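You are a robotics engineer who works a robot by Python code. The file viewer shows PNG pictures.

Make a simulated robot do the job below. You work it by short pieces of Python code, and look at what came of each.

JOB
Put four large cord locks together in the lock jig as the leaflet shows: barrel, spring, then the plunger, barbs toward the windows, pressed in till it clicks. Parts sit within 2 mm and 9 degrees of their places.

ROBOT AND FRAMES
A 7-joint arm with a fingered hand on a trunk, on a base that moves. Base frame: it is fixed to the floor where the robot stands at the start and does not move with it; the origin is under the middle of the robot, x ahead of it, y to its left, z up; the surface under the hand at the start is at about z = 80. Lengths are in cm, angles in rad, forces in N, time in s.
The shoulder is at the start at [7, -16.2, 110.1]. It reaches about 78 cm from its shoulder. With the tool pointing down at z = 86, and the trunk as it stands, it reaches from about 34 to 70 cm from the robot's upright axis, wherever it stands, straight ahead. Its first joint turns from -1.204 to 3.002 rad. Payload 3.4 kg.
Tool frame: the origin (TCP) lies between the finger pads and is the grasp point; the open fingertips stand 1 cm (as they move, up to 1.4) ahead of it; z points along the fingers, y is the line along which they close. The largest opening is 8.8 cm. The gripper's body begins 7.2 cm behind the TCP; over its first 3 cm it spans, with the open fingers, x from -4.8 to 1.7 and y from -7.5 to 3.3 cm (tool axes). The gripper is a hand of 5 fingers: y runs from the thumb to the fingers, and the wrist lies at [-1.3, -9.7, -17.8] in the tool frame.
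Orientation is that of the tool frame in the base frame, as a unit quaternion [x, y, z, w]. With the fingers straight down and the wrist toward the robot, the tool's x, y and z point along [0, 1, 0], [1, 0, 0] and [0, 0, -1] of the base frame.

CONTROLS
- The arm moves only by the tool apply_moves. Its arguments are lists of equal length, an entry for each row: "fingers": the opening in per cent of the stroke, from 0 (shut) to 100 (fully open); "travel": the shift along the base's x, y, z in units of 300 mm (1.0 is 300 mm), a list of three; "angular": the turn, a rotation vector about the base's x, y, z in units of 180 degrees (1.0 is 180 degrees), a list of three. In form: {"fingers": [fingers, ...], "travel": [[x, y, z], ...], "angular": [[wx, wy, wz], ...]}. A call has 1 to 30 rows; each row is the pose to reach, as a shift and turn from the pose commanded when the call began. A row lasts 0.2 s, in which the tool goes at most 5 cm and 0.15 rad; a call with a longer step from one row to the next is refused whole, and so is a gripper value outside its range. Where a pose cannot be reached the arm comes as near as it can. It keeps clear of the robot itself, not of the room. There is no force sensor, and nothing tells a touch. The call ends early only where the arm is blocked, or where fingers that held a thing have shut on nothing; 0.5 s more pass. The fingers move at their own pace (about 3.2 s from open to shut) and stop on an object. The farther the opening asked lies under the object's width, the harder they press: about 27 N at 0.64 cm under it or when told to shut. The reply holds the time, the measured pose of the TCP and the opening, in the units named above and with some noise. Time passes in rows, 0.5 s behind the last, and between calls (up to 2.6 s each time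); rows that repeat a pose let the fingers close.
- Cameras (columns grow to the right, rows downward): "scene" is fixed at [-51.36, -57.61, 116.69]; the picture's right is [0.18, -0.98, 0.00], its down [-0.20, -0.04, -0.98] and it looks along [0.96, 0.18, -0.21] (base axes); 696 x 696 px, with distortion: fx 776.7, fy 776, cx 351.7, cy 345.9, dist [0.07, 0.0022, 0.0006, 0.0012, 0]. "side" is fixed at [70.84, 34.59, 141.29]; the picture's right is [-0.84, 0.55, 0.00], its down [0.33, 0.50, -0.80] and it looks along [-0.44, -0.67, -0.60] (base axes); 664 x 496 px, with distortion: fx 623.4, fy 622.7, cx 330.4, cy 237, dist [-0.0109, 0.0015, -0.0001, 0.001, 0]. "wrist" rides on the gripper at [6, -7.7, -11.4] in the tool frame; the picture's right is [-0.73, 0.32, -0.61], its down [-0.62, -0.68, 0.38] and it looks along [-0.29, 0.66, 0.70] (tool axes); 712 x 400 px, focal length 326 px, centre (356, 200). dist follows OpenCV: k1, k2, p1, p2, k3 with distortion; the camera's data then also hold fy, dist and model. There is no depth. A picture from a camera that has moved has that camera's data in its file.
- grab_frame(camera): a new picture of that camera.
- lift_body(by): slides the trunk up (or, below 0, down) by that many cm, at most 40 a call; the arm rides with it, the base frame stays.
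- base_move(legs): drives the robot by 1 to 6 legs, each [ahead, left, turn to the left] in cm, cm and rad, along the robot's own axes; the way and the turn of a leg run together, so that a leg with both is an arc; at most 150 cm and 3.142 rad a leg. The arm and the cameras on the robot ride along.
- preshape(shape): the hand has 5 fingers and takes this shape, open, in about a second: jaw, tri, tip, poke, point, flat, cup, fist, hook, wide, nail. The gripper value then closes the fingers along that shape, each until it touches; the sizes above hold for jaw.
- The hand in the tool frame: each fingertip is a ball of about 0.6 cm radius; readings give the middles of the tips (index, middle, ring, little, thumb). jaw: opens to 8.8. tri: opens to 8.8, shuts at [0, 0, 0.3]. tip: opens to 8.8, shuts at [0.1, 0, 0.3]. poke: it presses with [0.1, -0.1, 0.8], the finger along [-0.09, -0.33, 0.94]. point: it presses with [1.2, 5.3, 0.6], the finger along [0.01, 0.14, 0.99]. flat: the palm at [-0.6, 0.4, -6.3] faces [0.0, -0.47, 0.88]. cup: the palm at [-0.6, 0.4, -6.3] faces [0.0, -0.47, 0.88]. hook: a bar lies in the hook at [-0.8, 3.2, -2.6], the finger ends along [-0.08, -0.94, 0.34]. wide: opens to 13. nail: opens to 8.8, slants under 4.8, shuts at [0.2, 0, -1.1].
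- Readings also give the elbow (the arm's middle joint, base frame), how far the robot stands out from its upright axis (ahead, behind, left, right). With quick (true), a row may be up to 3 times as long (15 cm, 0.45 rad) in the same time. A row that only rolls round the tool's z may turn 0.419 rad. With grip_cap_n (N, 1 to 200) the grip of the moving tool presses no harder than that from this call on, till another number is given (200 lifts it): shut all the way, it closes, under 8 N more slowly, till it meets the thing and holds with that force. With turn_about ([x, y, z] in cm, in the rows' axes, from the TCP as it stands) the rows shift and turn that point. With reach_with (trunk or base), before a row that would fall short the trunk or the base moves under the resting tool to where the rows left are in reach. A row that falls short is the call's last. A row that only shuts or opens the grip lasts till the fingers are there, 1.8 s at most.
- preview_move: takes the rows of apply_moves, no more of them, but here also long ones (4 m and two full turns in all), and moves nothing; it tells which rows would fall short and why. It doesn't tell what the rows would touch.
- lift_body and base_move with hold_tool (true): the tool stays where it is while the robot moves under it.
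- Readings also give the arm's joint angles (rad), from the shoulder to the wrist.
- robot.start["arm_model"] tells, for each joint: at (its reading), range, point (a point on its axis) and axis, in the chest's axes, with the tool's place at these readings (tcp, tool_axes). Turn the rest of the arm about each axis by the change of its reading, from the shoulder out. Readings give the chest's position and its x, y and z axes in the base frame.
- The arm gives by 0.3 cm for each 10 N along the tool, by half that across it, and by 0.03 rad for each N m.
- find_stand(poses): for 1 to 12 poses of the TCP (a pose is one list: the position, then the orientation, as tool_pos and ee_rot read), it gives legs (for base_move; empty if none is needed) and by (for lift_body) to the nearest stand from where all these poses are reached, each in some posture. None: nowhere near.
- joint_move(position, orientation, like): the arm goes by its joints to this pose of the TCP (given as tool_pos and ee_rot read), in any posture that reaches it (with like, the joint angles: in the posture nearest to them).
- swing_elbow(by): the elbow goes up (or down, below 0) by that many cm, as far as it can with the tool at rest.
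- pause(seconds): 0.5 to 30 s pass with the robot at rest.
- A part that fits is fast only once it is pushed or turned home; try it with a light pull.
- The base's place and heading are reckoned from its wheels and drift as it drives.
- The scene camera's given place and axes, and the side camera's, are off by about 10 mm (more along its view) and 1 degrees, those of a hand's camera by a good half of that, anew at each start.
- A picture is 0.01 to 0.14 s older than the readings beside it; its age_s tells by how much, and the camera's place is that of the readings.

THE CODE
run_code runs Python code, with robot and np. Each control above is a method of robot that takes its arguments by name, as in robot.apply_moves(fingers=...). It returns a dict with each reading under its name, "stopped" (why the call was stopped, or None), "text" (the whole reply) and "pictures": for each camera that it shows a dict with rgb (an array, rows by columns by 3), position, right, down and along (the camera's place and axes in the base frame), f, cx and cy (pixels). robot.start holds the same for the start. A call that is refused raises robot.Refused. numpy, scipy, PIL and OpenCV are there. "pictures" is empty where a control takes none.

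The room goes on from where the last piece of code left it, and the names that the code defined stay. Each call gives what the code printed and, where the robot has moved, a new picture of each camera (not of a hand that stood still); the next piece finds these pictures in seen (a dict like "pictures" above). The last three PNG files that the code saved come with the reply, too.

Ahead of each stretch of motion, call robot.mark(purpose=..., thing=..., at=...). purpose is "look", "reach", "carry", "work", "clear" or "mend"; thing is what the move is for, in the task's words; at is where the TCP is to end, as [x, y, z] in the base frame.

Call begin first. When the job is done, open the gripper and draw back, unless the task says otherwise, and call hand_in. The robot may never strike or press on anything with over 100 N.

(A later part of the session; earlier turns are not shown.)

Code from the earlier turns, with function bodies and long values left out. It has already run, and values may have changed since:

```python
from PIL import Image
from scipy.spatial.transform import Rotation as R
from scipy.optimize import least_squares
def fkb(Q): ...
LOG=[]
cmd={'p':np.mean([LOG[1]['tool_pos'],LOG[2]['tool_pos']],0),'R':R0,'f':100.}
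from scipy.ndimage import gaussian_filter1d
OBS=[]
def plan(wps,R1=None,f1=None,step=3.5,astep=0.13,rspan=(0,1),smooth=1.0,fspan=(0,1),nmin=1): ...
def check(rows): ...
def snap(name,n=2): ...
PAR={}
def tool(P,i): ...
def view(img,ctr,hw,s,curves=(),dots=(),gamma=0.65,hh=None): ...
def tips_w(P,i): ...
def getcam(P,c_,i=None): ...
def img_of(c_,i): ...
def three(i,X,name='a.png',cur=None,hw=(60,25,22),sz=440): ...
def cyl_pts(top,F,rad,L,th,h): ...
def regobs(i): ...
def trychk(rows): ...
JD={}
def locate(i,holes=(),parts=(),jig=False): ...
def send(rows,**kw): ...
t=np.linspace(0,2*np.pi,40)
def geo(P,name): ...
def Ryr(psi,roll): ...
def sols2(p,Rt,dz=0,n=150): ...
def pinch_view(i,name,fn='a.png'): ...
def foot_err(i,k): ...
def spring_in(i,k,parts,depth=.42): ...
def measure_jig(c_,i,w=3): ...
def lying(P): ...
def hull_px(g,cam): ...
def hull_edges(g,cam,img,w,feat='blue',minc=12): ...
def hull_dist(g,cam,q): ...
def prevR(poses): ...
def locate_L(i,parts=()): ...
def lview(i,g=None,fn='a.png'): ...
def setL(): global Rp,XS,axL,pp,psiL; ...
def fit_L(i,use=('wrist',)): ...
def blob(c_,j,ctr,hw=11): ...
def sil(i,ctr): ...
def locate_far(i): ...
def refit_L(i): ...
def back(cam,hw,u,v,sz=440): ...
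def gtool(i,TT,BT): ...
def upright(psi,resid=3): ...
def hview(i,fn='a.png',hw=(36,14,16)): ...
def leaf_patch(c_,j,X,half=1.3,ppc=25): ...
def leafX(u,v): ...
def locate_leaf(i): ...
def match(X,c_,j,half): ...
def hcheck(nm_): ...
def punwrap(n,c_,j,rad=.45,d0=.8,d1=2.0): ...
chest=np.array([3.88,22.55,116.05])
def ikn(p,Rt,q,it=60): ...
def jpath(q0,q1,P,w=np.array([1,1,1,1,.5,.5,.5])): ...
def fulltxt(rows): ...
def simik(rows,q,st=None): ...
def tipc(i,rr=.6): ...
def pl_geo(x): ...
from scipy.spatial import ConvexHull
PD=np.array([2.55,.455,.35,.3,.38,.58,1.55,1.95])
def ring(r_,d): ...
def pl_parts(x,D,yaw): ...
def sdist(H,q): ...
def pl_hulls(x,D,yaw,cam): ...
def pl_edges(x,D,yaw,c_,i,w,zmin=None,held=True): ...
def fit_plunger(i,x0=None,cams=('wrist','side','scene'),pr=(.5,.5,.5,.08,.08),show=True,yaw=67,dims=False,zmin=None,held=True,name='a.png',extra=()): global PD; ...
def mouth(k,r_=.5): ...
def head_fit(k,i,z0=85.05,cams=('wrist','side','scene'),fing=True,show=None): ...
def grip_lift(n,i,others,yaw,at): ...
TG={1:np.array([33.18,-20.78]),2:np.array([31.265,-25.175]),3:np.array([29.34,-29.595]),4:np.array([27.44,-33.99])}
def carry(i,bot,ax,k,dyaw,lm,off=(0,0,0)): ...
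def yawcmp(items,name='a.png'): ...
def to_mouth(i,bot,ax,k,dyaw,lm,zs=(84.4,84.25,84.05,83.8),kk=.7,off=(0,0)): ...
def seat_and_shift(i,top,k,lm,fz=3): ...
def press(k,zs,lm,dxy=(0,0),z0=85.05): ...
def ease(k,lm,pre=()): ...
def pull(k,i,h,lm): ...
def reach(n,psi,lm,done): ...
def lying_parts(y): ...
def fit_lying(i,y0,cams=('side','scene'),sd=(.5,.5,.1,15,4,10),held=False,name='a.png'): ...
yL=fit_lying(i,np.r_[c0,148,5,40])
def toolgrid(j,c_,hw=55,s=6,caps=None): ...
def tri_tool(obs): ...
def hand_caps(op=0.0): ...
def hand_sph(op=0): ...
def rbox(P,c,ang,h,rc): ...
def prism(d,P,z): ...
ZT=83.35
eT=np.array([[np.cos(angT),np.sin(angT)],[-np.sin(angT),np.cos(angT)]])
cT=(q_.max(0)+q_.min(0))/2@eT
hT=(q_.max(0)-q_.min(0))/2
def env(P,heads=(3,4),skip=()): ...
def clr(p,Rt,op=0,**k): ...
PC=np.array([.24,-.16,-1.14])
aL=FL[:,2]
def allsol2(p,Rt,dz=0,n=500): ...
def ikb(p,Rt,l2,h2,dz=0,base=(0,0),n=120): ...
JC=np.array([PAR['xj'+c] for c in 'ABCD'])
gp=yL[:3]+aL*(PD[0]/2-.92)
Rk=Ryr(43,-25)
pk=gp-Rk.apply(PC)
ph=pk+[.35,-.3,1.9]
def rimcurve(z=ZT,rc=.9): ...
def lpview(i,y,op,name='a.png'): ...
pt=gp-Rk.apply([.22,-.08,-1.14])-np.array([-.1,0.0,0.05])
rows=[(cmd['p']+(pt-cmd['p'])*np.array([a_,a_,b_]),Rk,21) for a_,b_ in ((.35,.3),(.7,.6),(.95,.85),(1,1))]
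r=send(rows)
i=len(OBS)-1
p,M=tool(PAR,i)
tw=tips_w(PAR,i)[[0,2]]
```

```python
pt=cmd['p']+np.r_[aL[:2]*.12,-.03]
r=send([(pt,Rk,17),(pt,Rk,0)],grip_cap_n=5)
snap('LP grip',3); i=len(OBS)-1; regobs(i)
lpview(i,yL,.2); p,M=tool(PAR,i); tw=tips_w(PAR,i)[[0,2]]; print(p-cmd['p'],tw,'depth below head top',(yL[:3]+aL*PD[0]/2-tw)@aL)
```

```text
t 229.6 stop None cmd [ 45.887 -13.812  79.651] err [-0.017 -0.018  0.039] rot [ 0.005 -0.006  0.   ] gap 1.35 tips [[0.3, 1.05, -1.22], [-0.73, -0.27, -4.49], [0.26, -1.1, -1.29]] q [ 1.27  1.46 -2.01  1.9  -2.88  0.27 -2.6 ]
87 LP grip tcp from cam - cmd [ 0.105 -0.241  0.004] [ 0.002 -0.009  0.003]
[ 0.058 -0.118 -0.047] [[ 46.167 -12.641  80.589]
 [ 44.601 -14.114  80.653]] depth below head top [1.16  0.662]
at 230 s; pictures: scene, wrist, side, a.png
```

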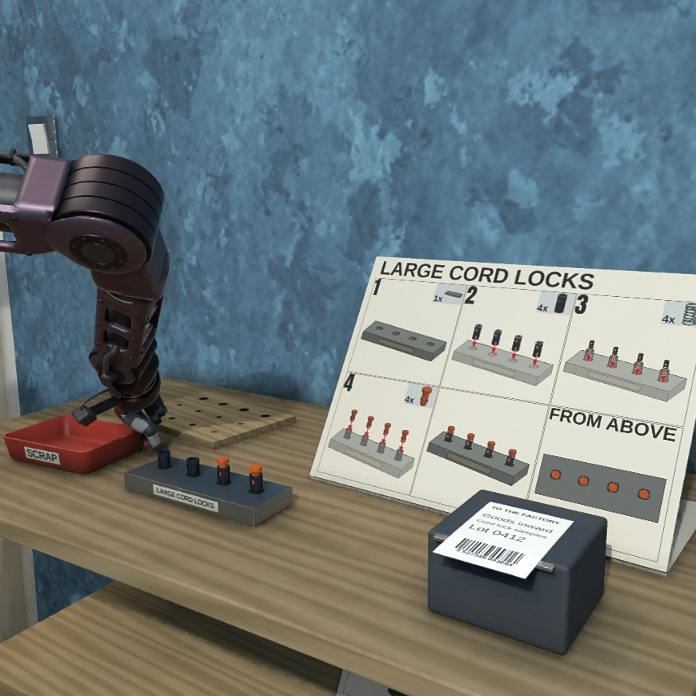

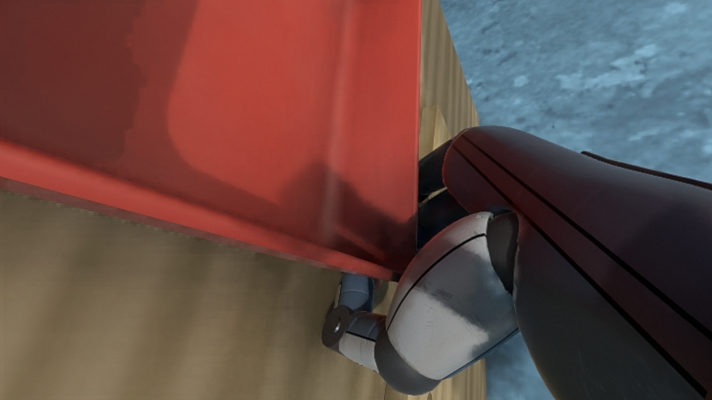

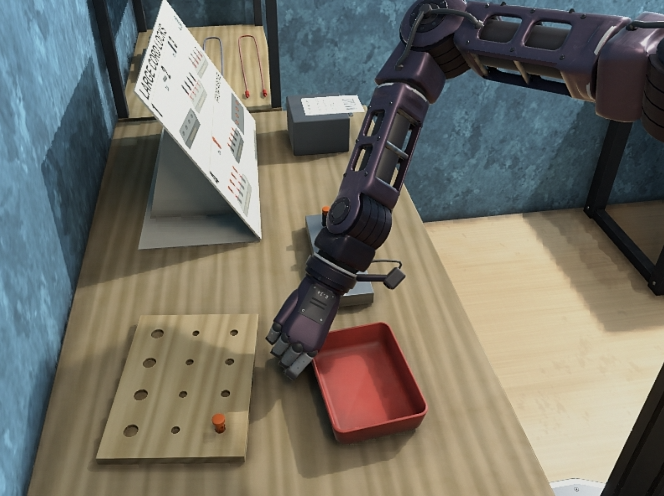

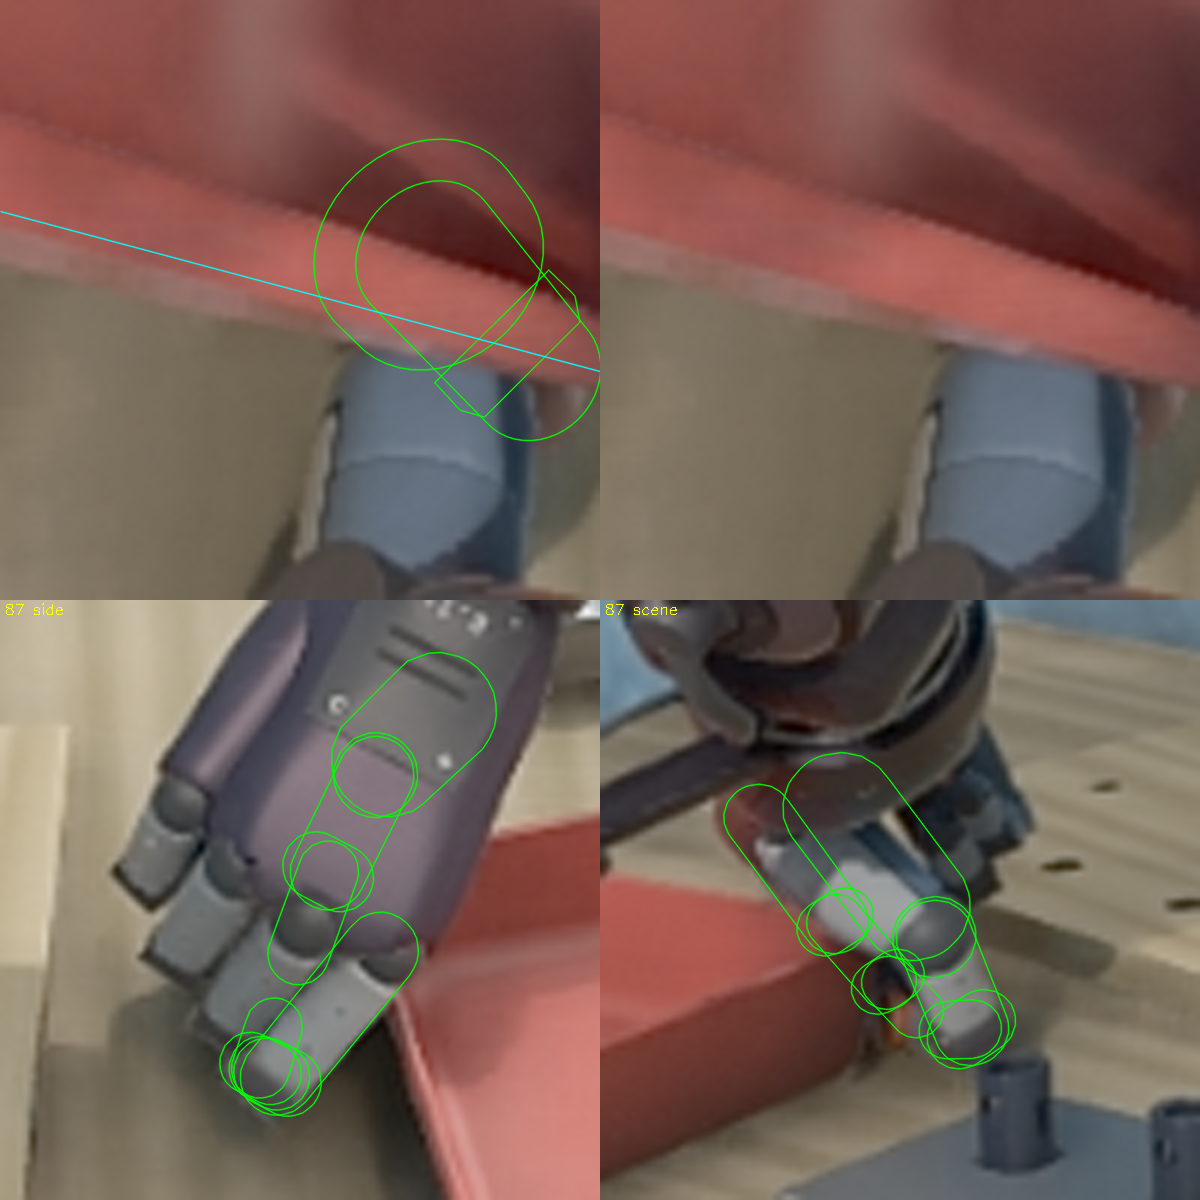

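```python
p0_=cmd['p'].copy()
rows=[(p0_+d,Rk,0) for d in ([0,0,.3],[.1,-.1,.8],[.4,-.5,1.4],[.8,-1.1,1.9])]
check(rows); r=send(rows)
snap('LP lifted',4); i=len(OBS)-1; regobs(i)
p,M=tool(PAR,i); p87,M87=tool(PAR,87); y=yL.copy(); y[:3]=p+M@M87.T@(yL[:3]-p87); y[3]=138
yH=fit_lying(i,y,cams=('wrist','scene'),sd=(.15,.15,.15,8,8,10),held=True)
```

```text
t 231.0 stop None cmd [ 46.687 -14.912  81.551] err [-0.107  0.202  0.099] rot [ 0.002 -0.006  0.002] gap 0.67 tips [[0.3, 0.96, -1.03], [-0.64, -0.23, -4.37], [0.19, -1.0, -1.21]] q [ 1.41  1.49 -2.08  1.9  -2.58  0.26 -2.88]
88 LP lifted tcp from cam - cmd [-0.078 -0.018  0.117] [ 0.002 -0.008  0.001]
pose [ 46.198 -14.552  82.355 132.824  13.398  34.609] head [ 45.375 -13.664  82.643] tip [ 47.02  -15.439  82.067]
at 231 s; pictures: scene, wrist, side, a.png
```

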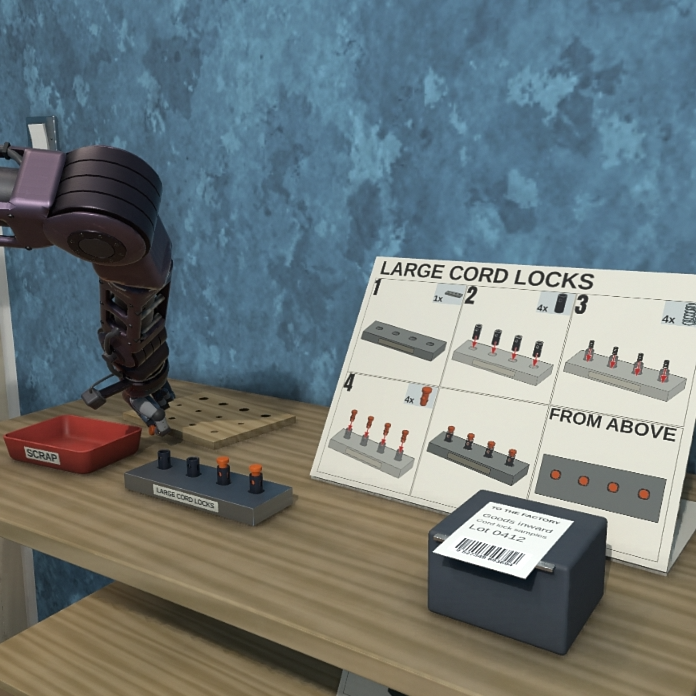

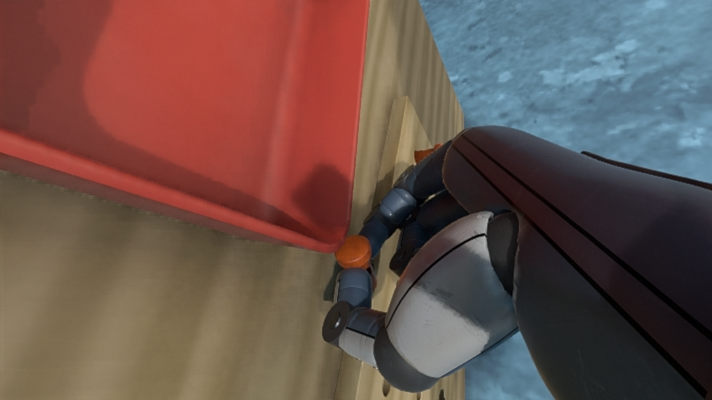

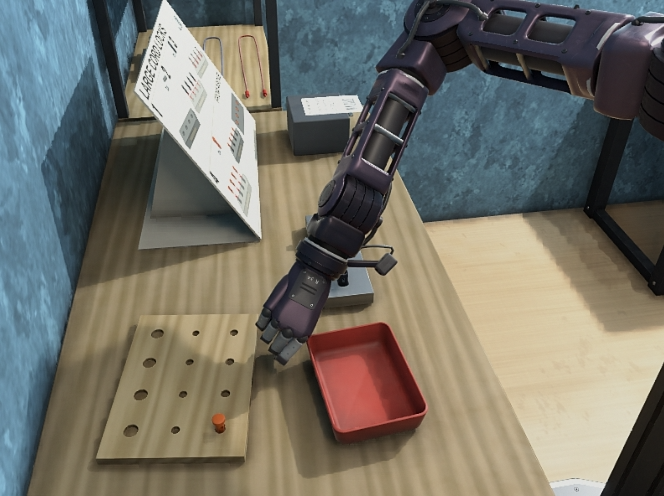

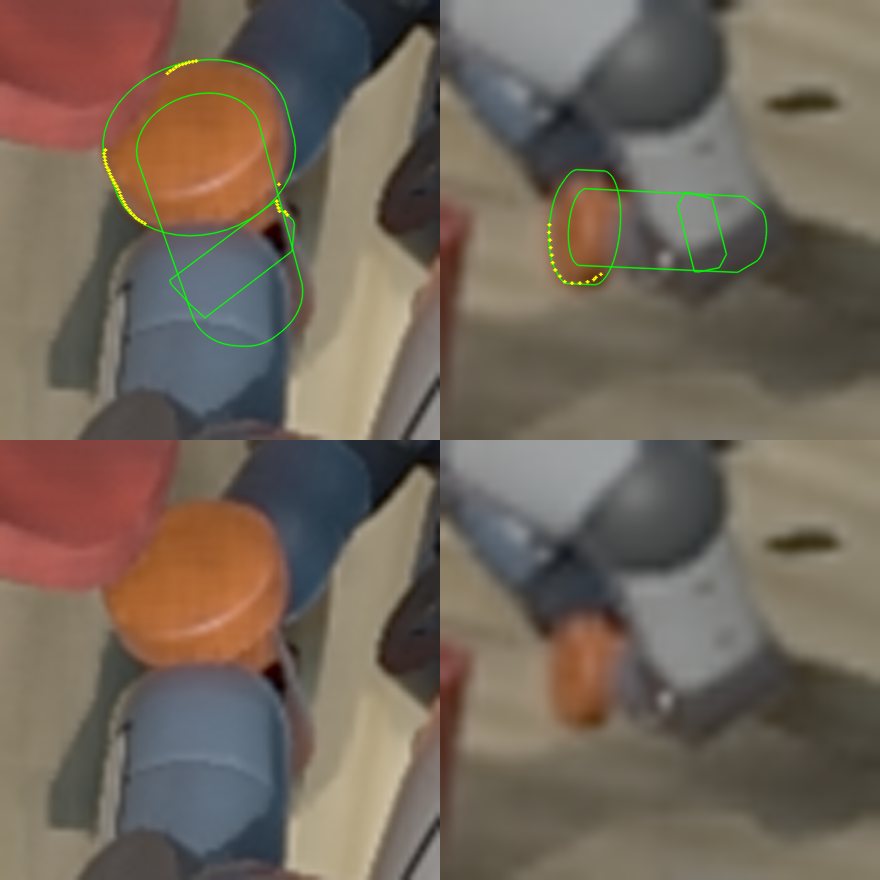

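```python
yH[4]=9; FH=lying_parts(yH)[1]; aT=M.T@FH[:,2]; bT=M.T@FH[:,0]; topT=M.T@(np.array([45.375,-13.664,82.62])-p); print('axis in tool',aT,'top',topT,'barb',bT)
qn=np.array(LOG[-1]['joint angles'])
pl_=cmd['p']+[0,-1.5,5.0]; rows0=plan([pl_],Rk,0,step=1.3); qa=simik(rows0,qn)[-1]; print(len(rows0),qa)
Rq=Ryr(-80,56); pq=np.r_[TG[1],88.2]-Rq.apply(PC)
qb,e=ikn(pq,Rq,[1.2,1.7,-2.3,2.2,-.85,-1.25,-2.55]); print(qb,e)
uu=np.linspace(0,1,25); Ql=qa+(qb-qa)*uu[:,None]; al=fkb(Ql)[0]+chest
cands={}
for b in (0,.3,.6,1):
    P_=(pl_+(pq-pl_)*uu[:,None])*(1-b)+al*b+np.outer(np.sin(np.pi*uu),[0,0,1.])*(1-b)
    Q=jpath(qa,qb,P_) if b<1 else Ql; a,M_,A,Pp=fkb(Q); a=a+chest
    rws=[(a[k],R.from_matrix(M_[k]),0) for k in range(1,25)]; cands[b]=rws; S2=simik(rws,qa,(pl_,Rk))
    print(b,'maxturn',max((rws[k+1][1]*rws[k][1].inv()).magnitude() for k in range(23)).round(3),'clr',min(min(clr(p_,R_).values()) for p_,R_,_ in rws),'max dq',np.abs(np.diff(S2,axis=0)).max(0).round(2),S2[-1].round(2),trychk((rows0+rws)[-30:]))
```

```text
axis in tool [ 0.827  0.005 -0.562] top [ 1.158 -0.092 -1.721] barb [-0.32   0.826 -0.463]
5 [ 1.69   1.597 -2.156  1.944 -2.033  0.397 -3.002]
[ 1.151  1.845 -2.261  2.288 -0.656 -1.087 -2.792] 9.484236319718295e-15
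Traceback (most recent call last):
  File "code158", line 12, in <module>
    print(b,'maxturn',max((rws[k+1][1]*rws[k][1].inv()).magnitude() for k in range(23)).round(3),'clr',min(min(clr(p_,R_).values()) for p_,R_,_ in rws),'max dq',np.abs(np.diff(S2,axis=0)).max(0).round(2),S2[-1].round(2),trychk((rows0+rws)[-30:]))
                      ^^^^^^^^^^^^^^^^^^^^^^^^^^^^^^^^^^^^^^^^^^^^^^^^^^^^^^^^^^^^^^^^^^^^^^^
AttributeError: 'float' object has no attribute 'round'
at 231 s; pictures: none, as the robot has not moved
```

```python
Rl=Ryr(36,-24)
rows0=plan([pl_],Rl,0,step=1.3); qa=simik(rows0,qn)[-1]; print(len(rows0),qa,[min(clr(p_,R_).values()) for p_,R_,_ in rows0])
Ql=qa+(qb-qa)*uu[:,None]; al=fkb(Ql)[0]+chest
for b in (0,.3,.6,1):
    P_=(pl_+(pq-pl_)*uu[:,None])*(1-b)+al*b+np.outer(np.sin(np.pi*uu),[0,0,1.])*(1-b)
    Q=jpath(qa,qb,P_) if b<1 else Ql; a,M_,A,Pp=fkb(Q); a=a+chest
    rws=[(a[k],R.from_matrix(M_[k]),0) for k in range(1,25)]; cands[b]=rws; S2=simik(rws,qa,(pl_,Rl))
    print(b,'maxturn',round(max((rws[k+1][1]*rws[k][1].inv()).magnitude() for k in range(23)),3),'clr',min(min(clr(p_,R_).values()) for p_,R_,_ in rws),'max dq',np.abs(np.diff(S2,axis=0)).max(0).round(2),S2[-1].round(2),trychk(rows0+rws))
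    if b==0: print(S2[::2].round(2))
```

```text
5 [ 1.572  1.589 -2.048  1.979 -2.256  0.453 -3.002] [2.08, 2.53, 3.27, 4.19, 4.92]
0 maxturn 0.094 clr 2.35 max dq [0.12 0.04 0.07 0.03 0.11 0.11 0.04] [ 1.39  1.92 -2.43  2.29 -0.64 -1.02 -2.9 ] would fall short: row 4, 5, 6, 26, 27, 28, 29 (row 4: joint 7 at its end (1 is at the shoulder); short by 1.2 cm and 0.017 rad; another post
[[ 1.54  1.62 -2.02  1.96 -2.19  0.39 -3.  ]
 [ 1.52  1.69 -2.03  1.95 -2.06  0.26 -3.  ]
 [ 1.48  1.74 -2.03  1.94 -1.93  0.13 -3.  ]
 [ 1.46  1.79 -2.06  1.94 -1.85  0.   -2.96]
 [ 1.57  1.85 -2.2   1.95 -1.74 -0.07 -2.95]
 [ 1.68  1.93 -2.31  1.97 -1.55 -0.12 -3.  ]
 [ 1.47  1.9  -2.24  2.   -1.36 -0.33 -3.  ]
 [ 1.35  1.9  -2.22  2.05 -1.22 -0.49 -3.  ]
 [ 1.34  1.91 -2.27  2.1  -1.09 -0.61 -3.  ]
 [ 1.35  1.92 -2.32  2.15 -0.96 -0.72 -2.98]
 [ 1.36  1.92 -2.36  2.21 -0.83 -0.84 -2.96]
 [ 1.38  1.92 -2.4   2.26 -0.7  -0.95 -2.92]]
0.3 maxturn 0.098 clr 2.52 max dq [0.08 0.03 0.07 0.02 0.09 0.09 0.03] [ 1.37  1.91 -2.41  2.29 -0.64 -1.02 -2.89] would fall short: row 4, 5, 6, 26, 27, 28, 29 (row 4: joint 7 at its end (1 is at the shoulder); short by 1.2 cm and 0.017 rad; another post
0.6 maxturn 0.103 clr 2.52 max dq [0.06 0.02 0.06 0.02 0.09 0.08 0.03] [ 1.36  1.9  -2.4   2.29 -0.64 -1.03 -2.88] would fall short: row 4, 5, 6, 26, 27, 28, 29 (row 4: joint 7 at its end (1 is at the shoulder); short by 1.2 cm and 0.017 rad; another post
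1 maxturn 0.104 clr 2.38 max dq [0.02 0.02 0.04 0.01 0.09 0.06 0.03] [ 1.42  1.93 -2.44  2.29 -0.63 -1.01 -2.92] would fall short: row 4, 5, 6 (row 4: joint 7 at its end (1 is at the shoulder); short by 1.2 cm and 0.017 rad; another posture of the arm r
at 231 s; pictures: scene, wrist, side
```

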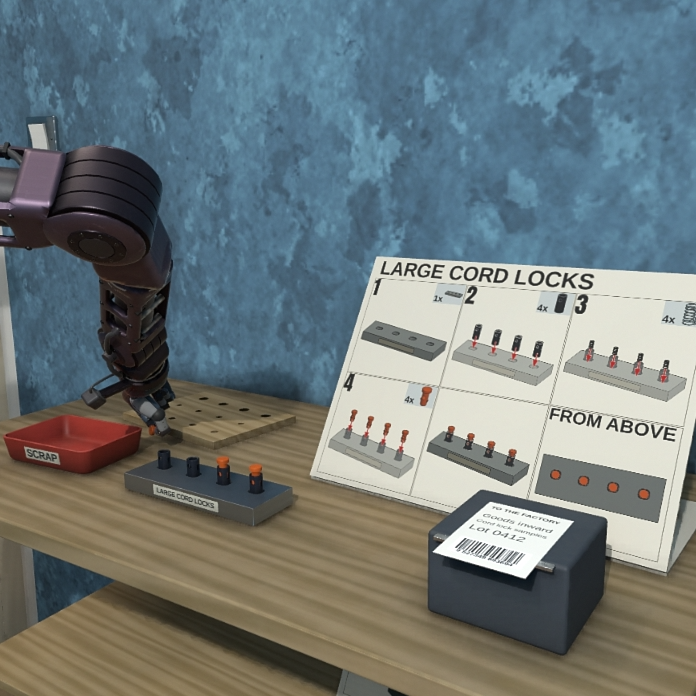

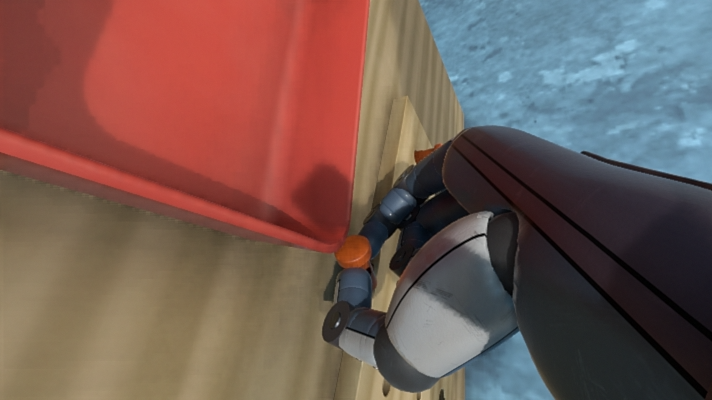

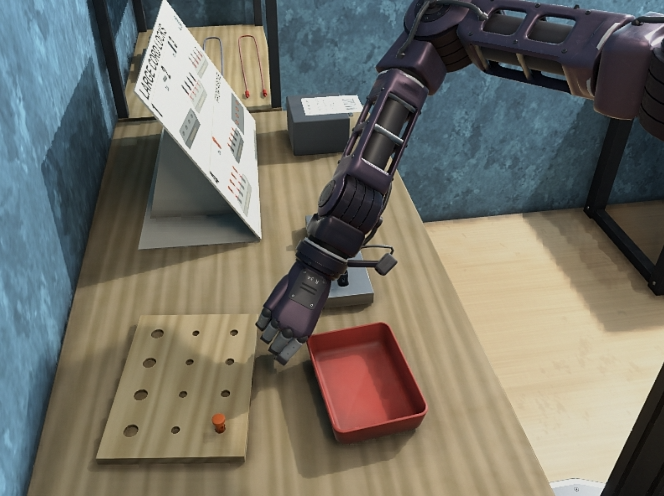

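```python
def jpath2(q0,P,Rend,qend,j7min=-2.6,wz=1.0):
    n=len(P); Qi=q0+(qend-q0)*np.linspace(0,1,n)[:,None]; lim=np.minimum(j7min,q0[6]+.06*np.arange(n))
    def res(x):
        Q=np.vstack([q0,x.reshape(-1,7)]); a,M,A,Pp=fkb(Q)
        J=np.concatenate([np.cross(A,a[:,None]-Pp),20*A],2).transpose(0,2,1); N=np.linalg.svd(J)[2][:,-1]; N*=np.sign(N[:,:1])
        dQ=np.diff(Q,axis=0); wp=np.full(n,.15); wp[:6]=.5; wp[-1]=2
        return np.r_[((a+chest-P)*wp[:,None]*[1,1,3])[1:].ravel(),dQ.ravel(),(np.diff(Q,2,axis=0)*2).ravel(),10*np.minimum(Q[:,6]-lim,0),wz*5*np.sum(dQ*N[1:],1),20*(R.from_matrix(M[-1])*Rend.inv()).as_rotvec()]
    s=least_squares(res,Qi[1:].ravel(),max_nfev=14); return np.vstack([q0,s.x.reshape(-1,7)])
Rq=Ryr(-79,56); pq=np.r_[TG[1],87.2]-Rq.apply(PC)
s_=np.linspace(0,1,29); xy=np.clip((s_-.08)/.9,0,1); xy=.5*xy+.5*xy*xy*(3-2*xy)
zz=np.interp(s_,[0,.06,.14,.25,.5,.8,1],[cmd['p'][2],82.8,84.8,86.3,87.2,87.5,pq[2]])
P_=np.c_[cmd['p'][:2]+(pq[:2]-cmd['p'][:2])*xy[:,None],gaussian_filter1d(zz,.6,mode='nearest')]; P_[-1]=pq
Q=jpath2(qn,P_,Rq,np.array([.8,1.8,-2.0,2.25,-.75,-1.15,-2.6])); a,M_,A,Pp=fkb(Q); a=a+chest
rws=[(a[k],R.from_matrix(M_[k]),0) for k in range(1,29)]; rws[-1]=(pq,Rq,0); S2=simik(rws,qn)
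for k in range(0,28,2): print(a[k+1].round(1),min(clr(*rws[k][:2]).values()),Q[k+1].round(2),S2[k].round(2))
print(S2[-1],round(max((rws[k+1][1]*rws[k][1].inv()).magnitude() for k in range(27)),3),(rws[0][1]*cmd['R'].inv()).magnitude(),trychk(rws+[(pq-[0,0,2.2],Rq,0)]))
```

```text
[ 46.7 -14.9  82.3] 1.84 [ 1.41  1.52 -2.07  1.88 -2.51  0.19 -2.81] [ 1.41  1.52 -2.07  1.88 -2.51  0.19 -2.81]
[ 46.5 -15.   84. ] 2.09 [ 1.39  1.58 -2.04  1.86 -2.33  0.05 -2.69] [ 1.42  1.58 -2.07  1.86 -2.34  0.05 -2.69]
[ 45.8 -15.3  85.3] 2.98 [ 1.27  1.63 -1.92  1.86 -2.15  0.01 -2.6 ] [ 1.34  1.63 -1.98  1.87 -2.13  0.02 -2.61]
[ 44.9 -15.7  86.2] 3.86 [ 1.09  1.67 -1.74  1.88 -1.97  0.01 -2.54] [ 1.16  1.67 -1.81  1.88 -1.93  0.02 -2.57]
[ 43.9 -16.2  86.6] 4.41 [ 0.92  1.7  -1.6   1.89 -1.81  0.01 -2.48] [ 1.04  1.7  -1.7   1.89 -1.74  0.03 -2.55]
[ 42.7 -16.8  86.8] 5.12 [ 0.86  1.74 -1.56  1.91 -1.68 -0.   -2.39] [ 1.01  1.74 -1.69  1.91 -1.6   0.03 -2.49]
[ 41.5 -17.3  87.1] 5.41 [ 0.84  1.78 -1.6   1.93 -1.53 -0.07 -2.34] [ 1.01  1.78 -1.74  1.93 -1.5  -0.03 -2.4 ]
[ 40.2 -17.8  87.3] 4.02 [ 0.8   1.81 -1.64  1.96 -1.36 -0.16 -2.34] [ 0.95  1.82 -1.75  1.96 -1.32 -0.12 -2.4 ]
[ 38.9 -18.4  87.4] 3.0 [ 0.76  1.84 -1.67  2.   -1.2  -0.27 -2.36] [ 0.89  1.85 -1.76  2.   -1.16 -0.23 -2.42]
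[ 37.7 -18.9  87.5] 2.26 [ 0.71  1.86 -1.7   2.06 -1.06 -0.4  -2.4 ] [ 0.84  1.87 -1.79  2.06 -1.02 -0.36 -2.46]
[ 36.6 -19.5  87.5] 2.18 [ 0.67  1.88 -1.72  2.12 -0.94 -0.55 -2.45] [ 0.81  1.88 -1.82  2.12 -0.91 -0.51 -2.5 ]
[ 35.7 -20.   87.4] 1.99 [ 0.64  1.87 -1.76  2.17 -0.85 -0.71 -2.5 ] [ 0.78  1.88 -1.86  2.17 -0.82 -0.68 -2.55]
[ 34.8 -20.4  87. ] 1.82 [ 0.62  1.84 -1.79  2.21 -0.78 -0.9  -2.55] [ 0.77  1.85 -1.91  2.21 -0.77 -0.86 -2.6 ]
[ 34.2 -20.7  86.6] 1.6 [ 0.6   1.78 -1.82  2.24 -0.73 -1.09 -2.59] [ 0.77  1.8  -1.96  2.24 -0.73 -1.06 -2.63]
[ 0.764  1.761 -1.982  2.253 -0.701 -1.163 -2.656] 0.17 0.1728356770816935 would fall short: row 27, 28, 29 (row 27: joint 2, 5 at its end (1 is at the shoulder); short by 0.5 cm and 0.07 rad; another posture of the
at 231 s; pictures: scene, wrist, side
```

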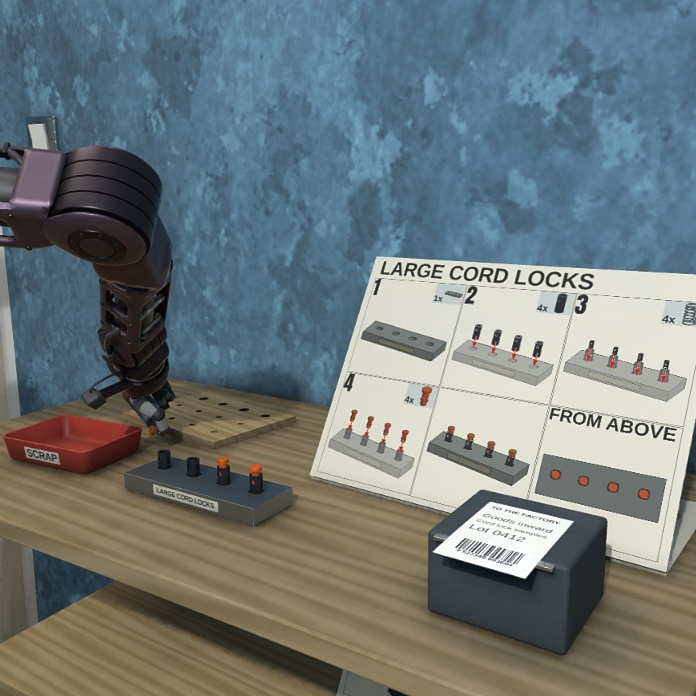

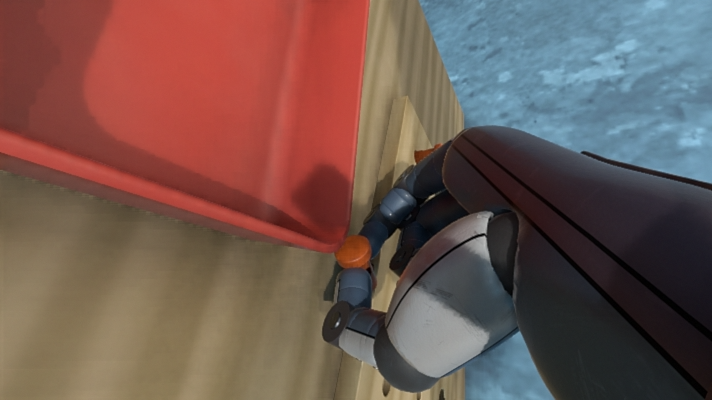

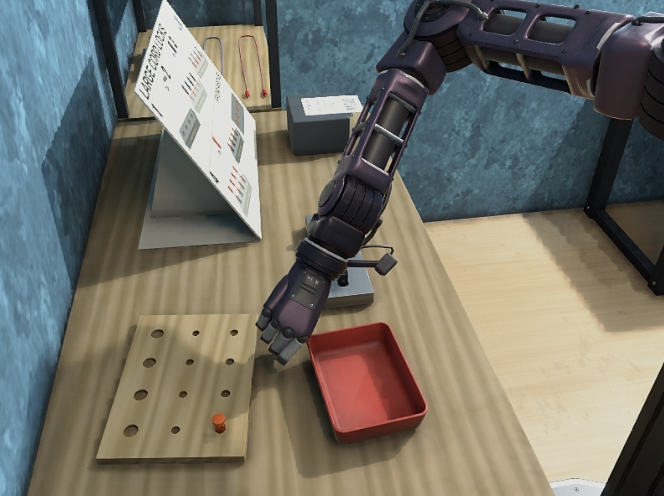

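```python
from scipy.interpolate import PchipInterpolator as PCH
def wpath(q0,P,W):
    Q=[q0.copy()]; q=q0.copy()
    for p_,w_ in zip(P[1:],W[1:]):
        q=q.copy(); q[0]=w_[0]; q[4:]=w_[1:]
        for _ in range(8):
            a,M,A,Pp=fkb(q[None]); J=np.cross(A[0,1:4],a[0]-Pp[0,1:4]).T; q[1:4]+=np.linalg.solve(J.T@J+.01*np.eye(3),J.T@(p_-chest-a[0]))
        Q.append(q)
    return np.array(Q)
qe,e=ikn(pq,Rq,[.76,1.76,-1.98,2.25,-.7,-1.16,-2.66])
s_=np.linspace(0,1,30); xy=np.clip((s_-.1)/.9,0,1); xy=.5*xy+.5*xy*xy*(3-2*xy)
zz=PCH([0,.06,.14,.25,.5,.8,1],[cmd['p'][2],82.8,84.8,86.5,87.5,87.6,pq[2]])(s_)
P_=np.c_[cmd['p'][:2]+(pq[:2]-cmd['p'][:2])*xy[:,None],zz]
qs,_=ikn(cmd['p'],cmd['R'],qn); cands={}
for key,(sm,w) in {'A':(.4,[1.2,-2.15,-.3,-2.55]),'B':(.45,[1.1,-1.95,-.35,-2.6]),'C':(.4,[1.0,-2.25,-.35,-2.45]),'D':(.5,[1.1,-1.75,-.42,-2.68])}.items():
    W=PCH([0,sm,1],np.array([qs[[0,4,5,6]],w,qe[[0,4,5,6]]]))(s_); Q=wpath(qs,P_,W); a,M_,A,Pp=fkb(Q); a=a+chest
    rws=[(a[k],R.from_matrix(M_[k]),0) for k in range(1,30)]; cands[key]=rws; S2=simik(rws,qn)
    print(key,'maxturn',round(max((rws[k+1][1]*rws[k][1].inv()).magnitude() for k in range(28)),3),round((rws[0][1]*cmd['R'].inv()).magnitude(),3),'clr',min(min(clr(p_,R_).values()) for p_,R_,_ in rws),trychk(rws+[(pq-[0,0,2.2],Rq,0)])); print(S2[::4].round(2))
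```

```text
A maxturn 0.101 0.089 clr 1.57 ok
[[ 1.42  1.52 -2.08  1.89 -2.52  0.22 -2.88]
 [ 1.39  1.63 -2.02  1.89 -2.34  0.03 -2.77]
 [ 1.23  1.7  -1.92  1.87 -2.25 -0.18 -2.59]
 [ 1.23  1.76 -2.01  1.86 -2.11 -0.36 -2.53]
 [ 1.26  1.81 -2.15  1.88 -1.89 -0.51 -2.52]
 [ 1.3   1.87 -2.29  1.96 -1.57 -0.64 -2.57]
 [ 1.34  1.91 -2.39  2.1  -1.15 -0.79 -2.7 ]
 [ 1.35  1.87 -2.44  2.25 -0.68 -1.03 -2.83]]
B maxturn 0.094 0.093 clr 1.57 ok
[[ 1.43  1.51 -2.08  1.89 -2.5   0.22 -2.89]
 [ 1.4   1.63 -2.02  1.9  -2.27  0.04 -2.84]
 [ 1.17  1.7  -1.86  1.88 -2.15 -0.16 -2.66]
 [ 1.17  1.76 -1.96  1.88 -1.98 -0.33 -2.58]
 [ 1.19  1.82 -2.09  1.91 -1.75 -0.49 -2.58]
 [ 1.22  1.86 -2.22  2.   -1.44 -0.64 -2.63]
 [ 1.23  1.89 -2.31  2.13 -1.07 -0.82 -2.72]
 [ 1.25  1.84 -2.37  2.25 -0.69 -1.06 -2.79]]
C maxturn 0.11 0.096 clr 1.5 ok
[[ 1.42  1.52 -2.08  1.89 -2.53  0.21 -2.86]
 [ 1.29  1.62 -1.93  1.88 -2.33 -0.   -2.78]
 [ 1.05  1.69 -1.76  1.85 -2.34 -0.22 -2.49]
 [ 1.04  1.74 -1.84  1.83 -2.22 -0.41 -2.43]
 [ 1.05  1.78 -1.98  1.83 -2.   -0.58 -2.43]
 [ 1.07  1.82 -2.13  1.91 -1.65 -0.73 -2.48]
 [ 1.1   1.84 -2.25  2.08 -1.2  -0.89 -2.59]
 [ 1.12  1.81 -2.27  2.25 -0.7  -1.1  -2.74]]
D maxturn 0.093 0.093 clr 1.57 ok
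[[ 1.43  1.51 -2.09  1.89 -2.49  0.22 -2.9 ]
 [ 1.41  1.63 -2.03  1.9  -2.22  0.04 -2.88]
 [ 1.24  1.7  -1.92  1.89 -2.08 -0.15 -2.73]
 [ 1.25  1.77 -2.03  1.9  -1.88 -0.32 -2.66]
 [ 1.27  1.83 -2.15  1.94 -1.63 -0.47 -2.67]
 [ 1.29  1.88 -2.27  2.03 -1.34 -0.62 -2.71]
 [ 1.29  1.91 -2.35  2.15 -1.01 -0.8  -2.78]
 [ 1.32  1.86 -2.41  2.25 -0.69 -1.05 -2.82]]
at 231 s; pictures: scene, wrist, side
```

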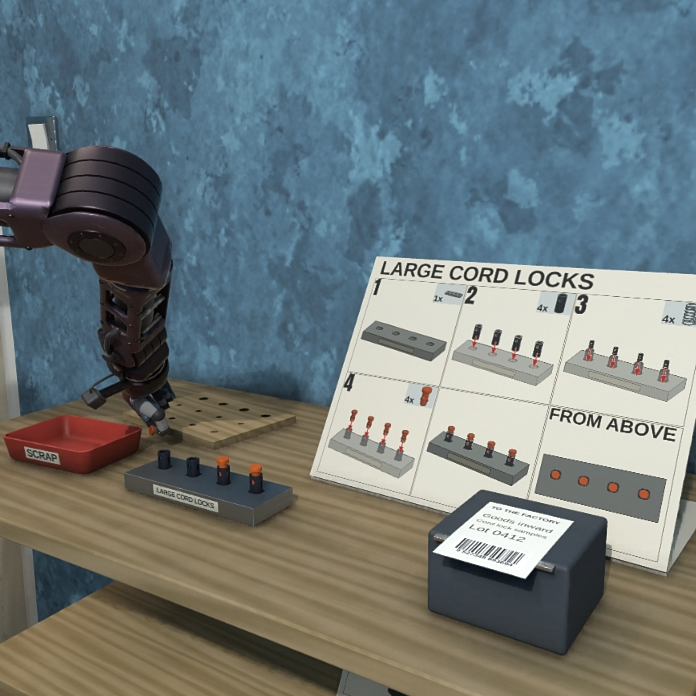

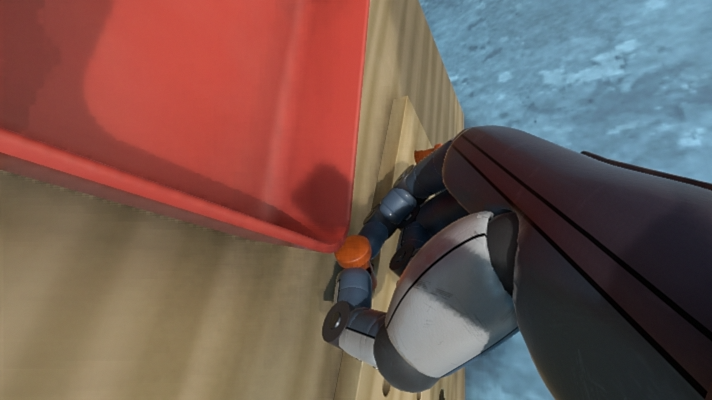

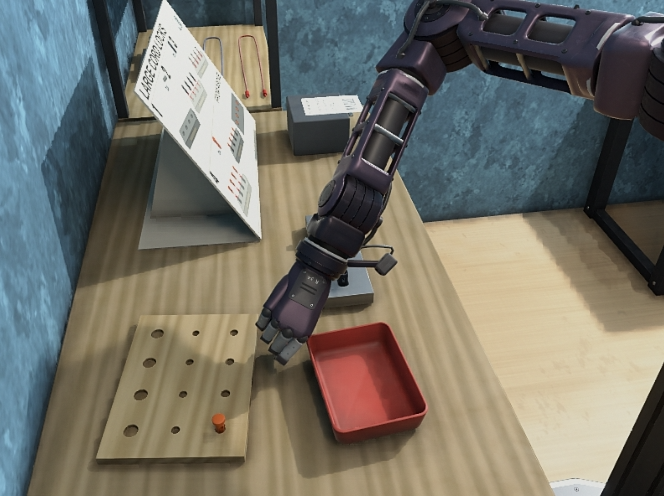

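```python
rws=cands['C']; rws[-1]=(pq,Rq,0)
Lf=np.array([np.array([37,-38.2,80.4])+s*np.array([13.6,-6.3,26.1])+w*np.array([-.42,-.907,0]) for s in np.linspace(0,1,15) for w in np.arange(0,30,2)])
def leaf(p_,R_): S=hand_sph(); return (np.linalg.norm((p_+R_.apply(S[:,:3]))[:,None]-Lf,axis=2)-S[:,3:]).min()
ml=min(leaf(p_,R_) for p_,R_,_ in rws); mh=min(env((p_+R_.apply(topT))[None])['tray'][0] for p_,R_,_ in rws); print(ml,mh); assert ml>3 and mh>1.2
robot.mark(purpose='carry',thing='plunger',at=[float(a) for a in pq-[0,0,2]])
check(rws); r=send(rws)
snap('LP over BJ1',4); i=len(OBS)-1; regobs(i)
p,M=tool(PAR,i); a0=M@aT; b0=p+M@topT-a0*PD[0]; print(b0,a0)
three(i,b0+[0,0,.5],cur=[mouth(1)]+pl_parts(np.r_[b0,a0[:2]],PD,67)[:2],hw=(70,35,35));
```

```text
13.94831050801251 1.7292459910030273
t 238.0 stop None cmd [ 34.007 -20.782  86.364] err [ 0.063 -0.128  0.026] rot [-0.005 -0.002 -0.004] gap 0.57 tips [[0.3, 0.96, -1.03], [-0.64, -0.23, -4.37], [0.13, -1.0, -1.16]] q [ 1.38  1.85 -2.47  2.24 -0.69 -1.06 -2.82]
89 LP over BJ1 tcp from cam - cmd [ 0.049 -0.024 -0.046] [-0.007  0.003 -0.003]
[ 33.295 -20.912  85.733] [-0.002 -0.     1.   ]
at 238 s; pictures: scene, wrist, side, a.png
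```

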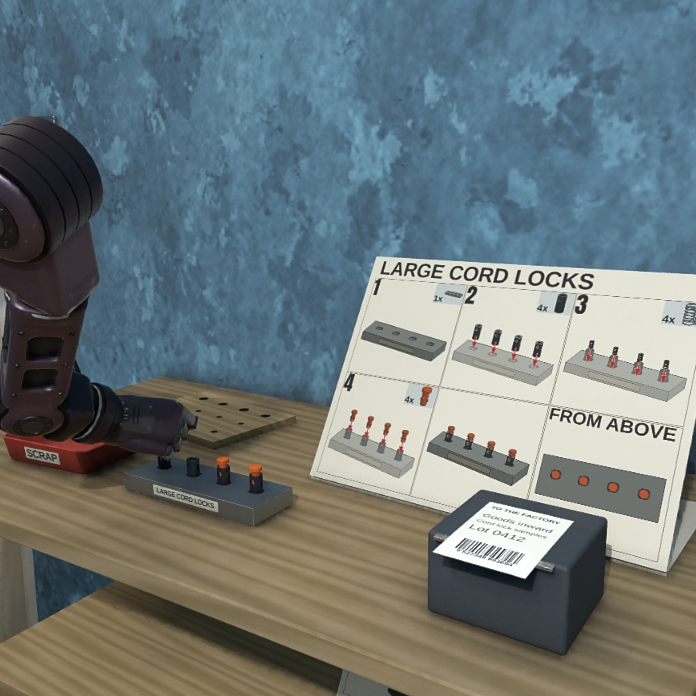

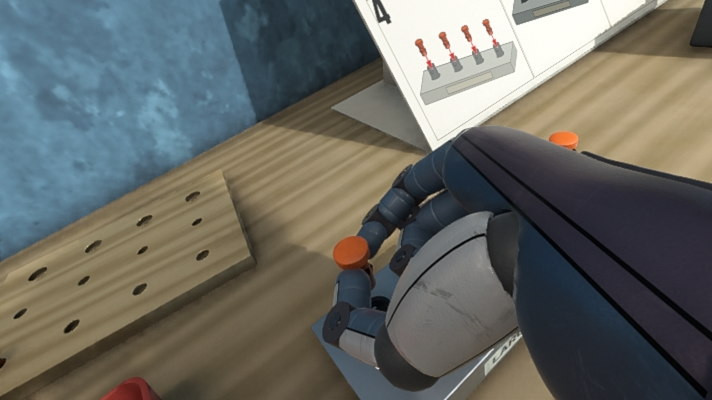

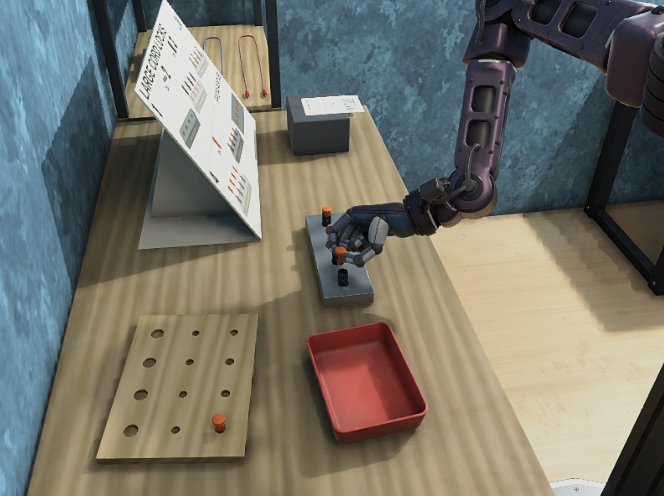

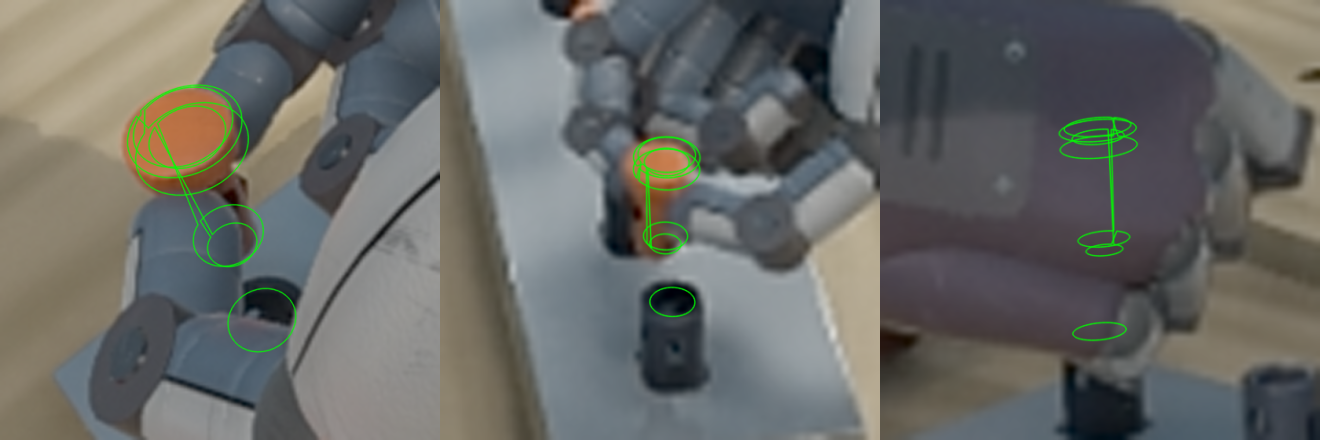

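```python
locate(89,parts=(),jig=True)
print({k:len(v['q']) if isinstance(v,dict) else len(v) for k,v in JD.items() if k[1:]==('wrist',89)})
cam=getcam(PAR,'wrist',89); cu=[cam.proj(np.vstack([np.linspace(np.r_[JC[k],82.14],np.r_[JC[(k+1)%4],82.14],20) for k in range(4)])),cam.proj(cyl_pts(*geo(PAR,'BJ1'),t,0*t)),cam.proj(mouth(1))]
Image.fromarray(np.hstack([view(img_of('wrist',89),(360,290),62,6,cu),view(img_of('wrist',89),(360,290),62,6)])).save('a.png')
Image.fromarray(np.hstack([view(img_of('wrist',j),(357,262),32,10) for j in (88,89)]+[view(img_of('side',89),(341,265),20,16)])).save('b.png')
```

```text
located 89 fit-cmd [ 0.038 -0.149 -0.066] [-0.006  0.001 -0.003] res [0.04]
{(('jD', 'jA'), 'wrist', 89): 7}
at 238 s; pictures: a.png, b.png
```

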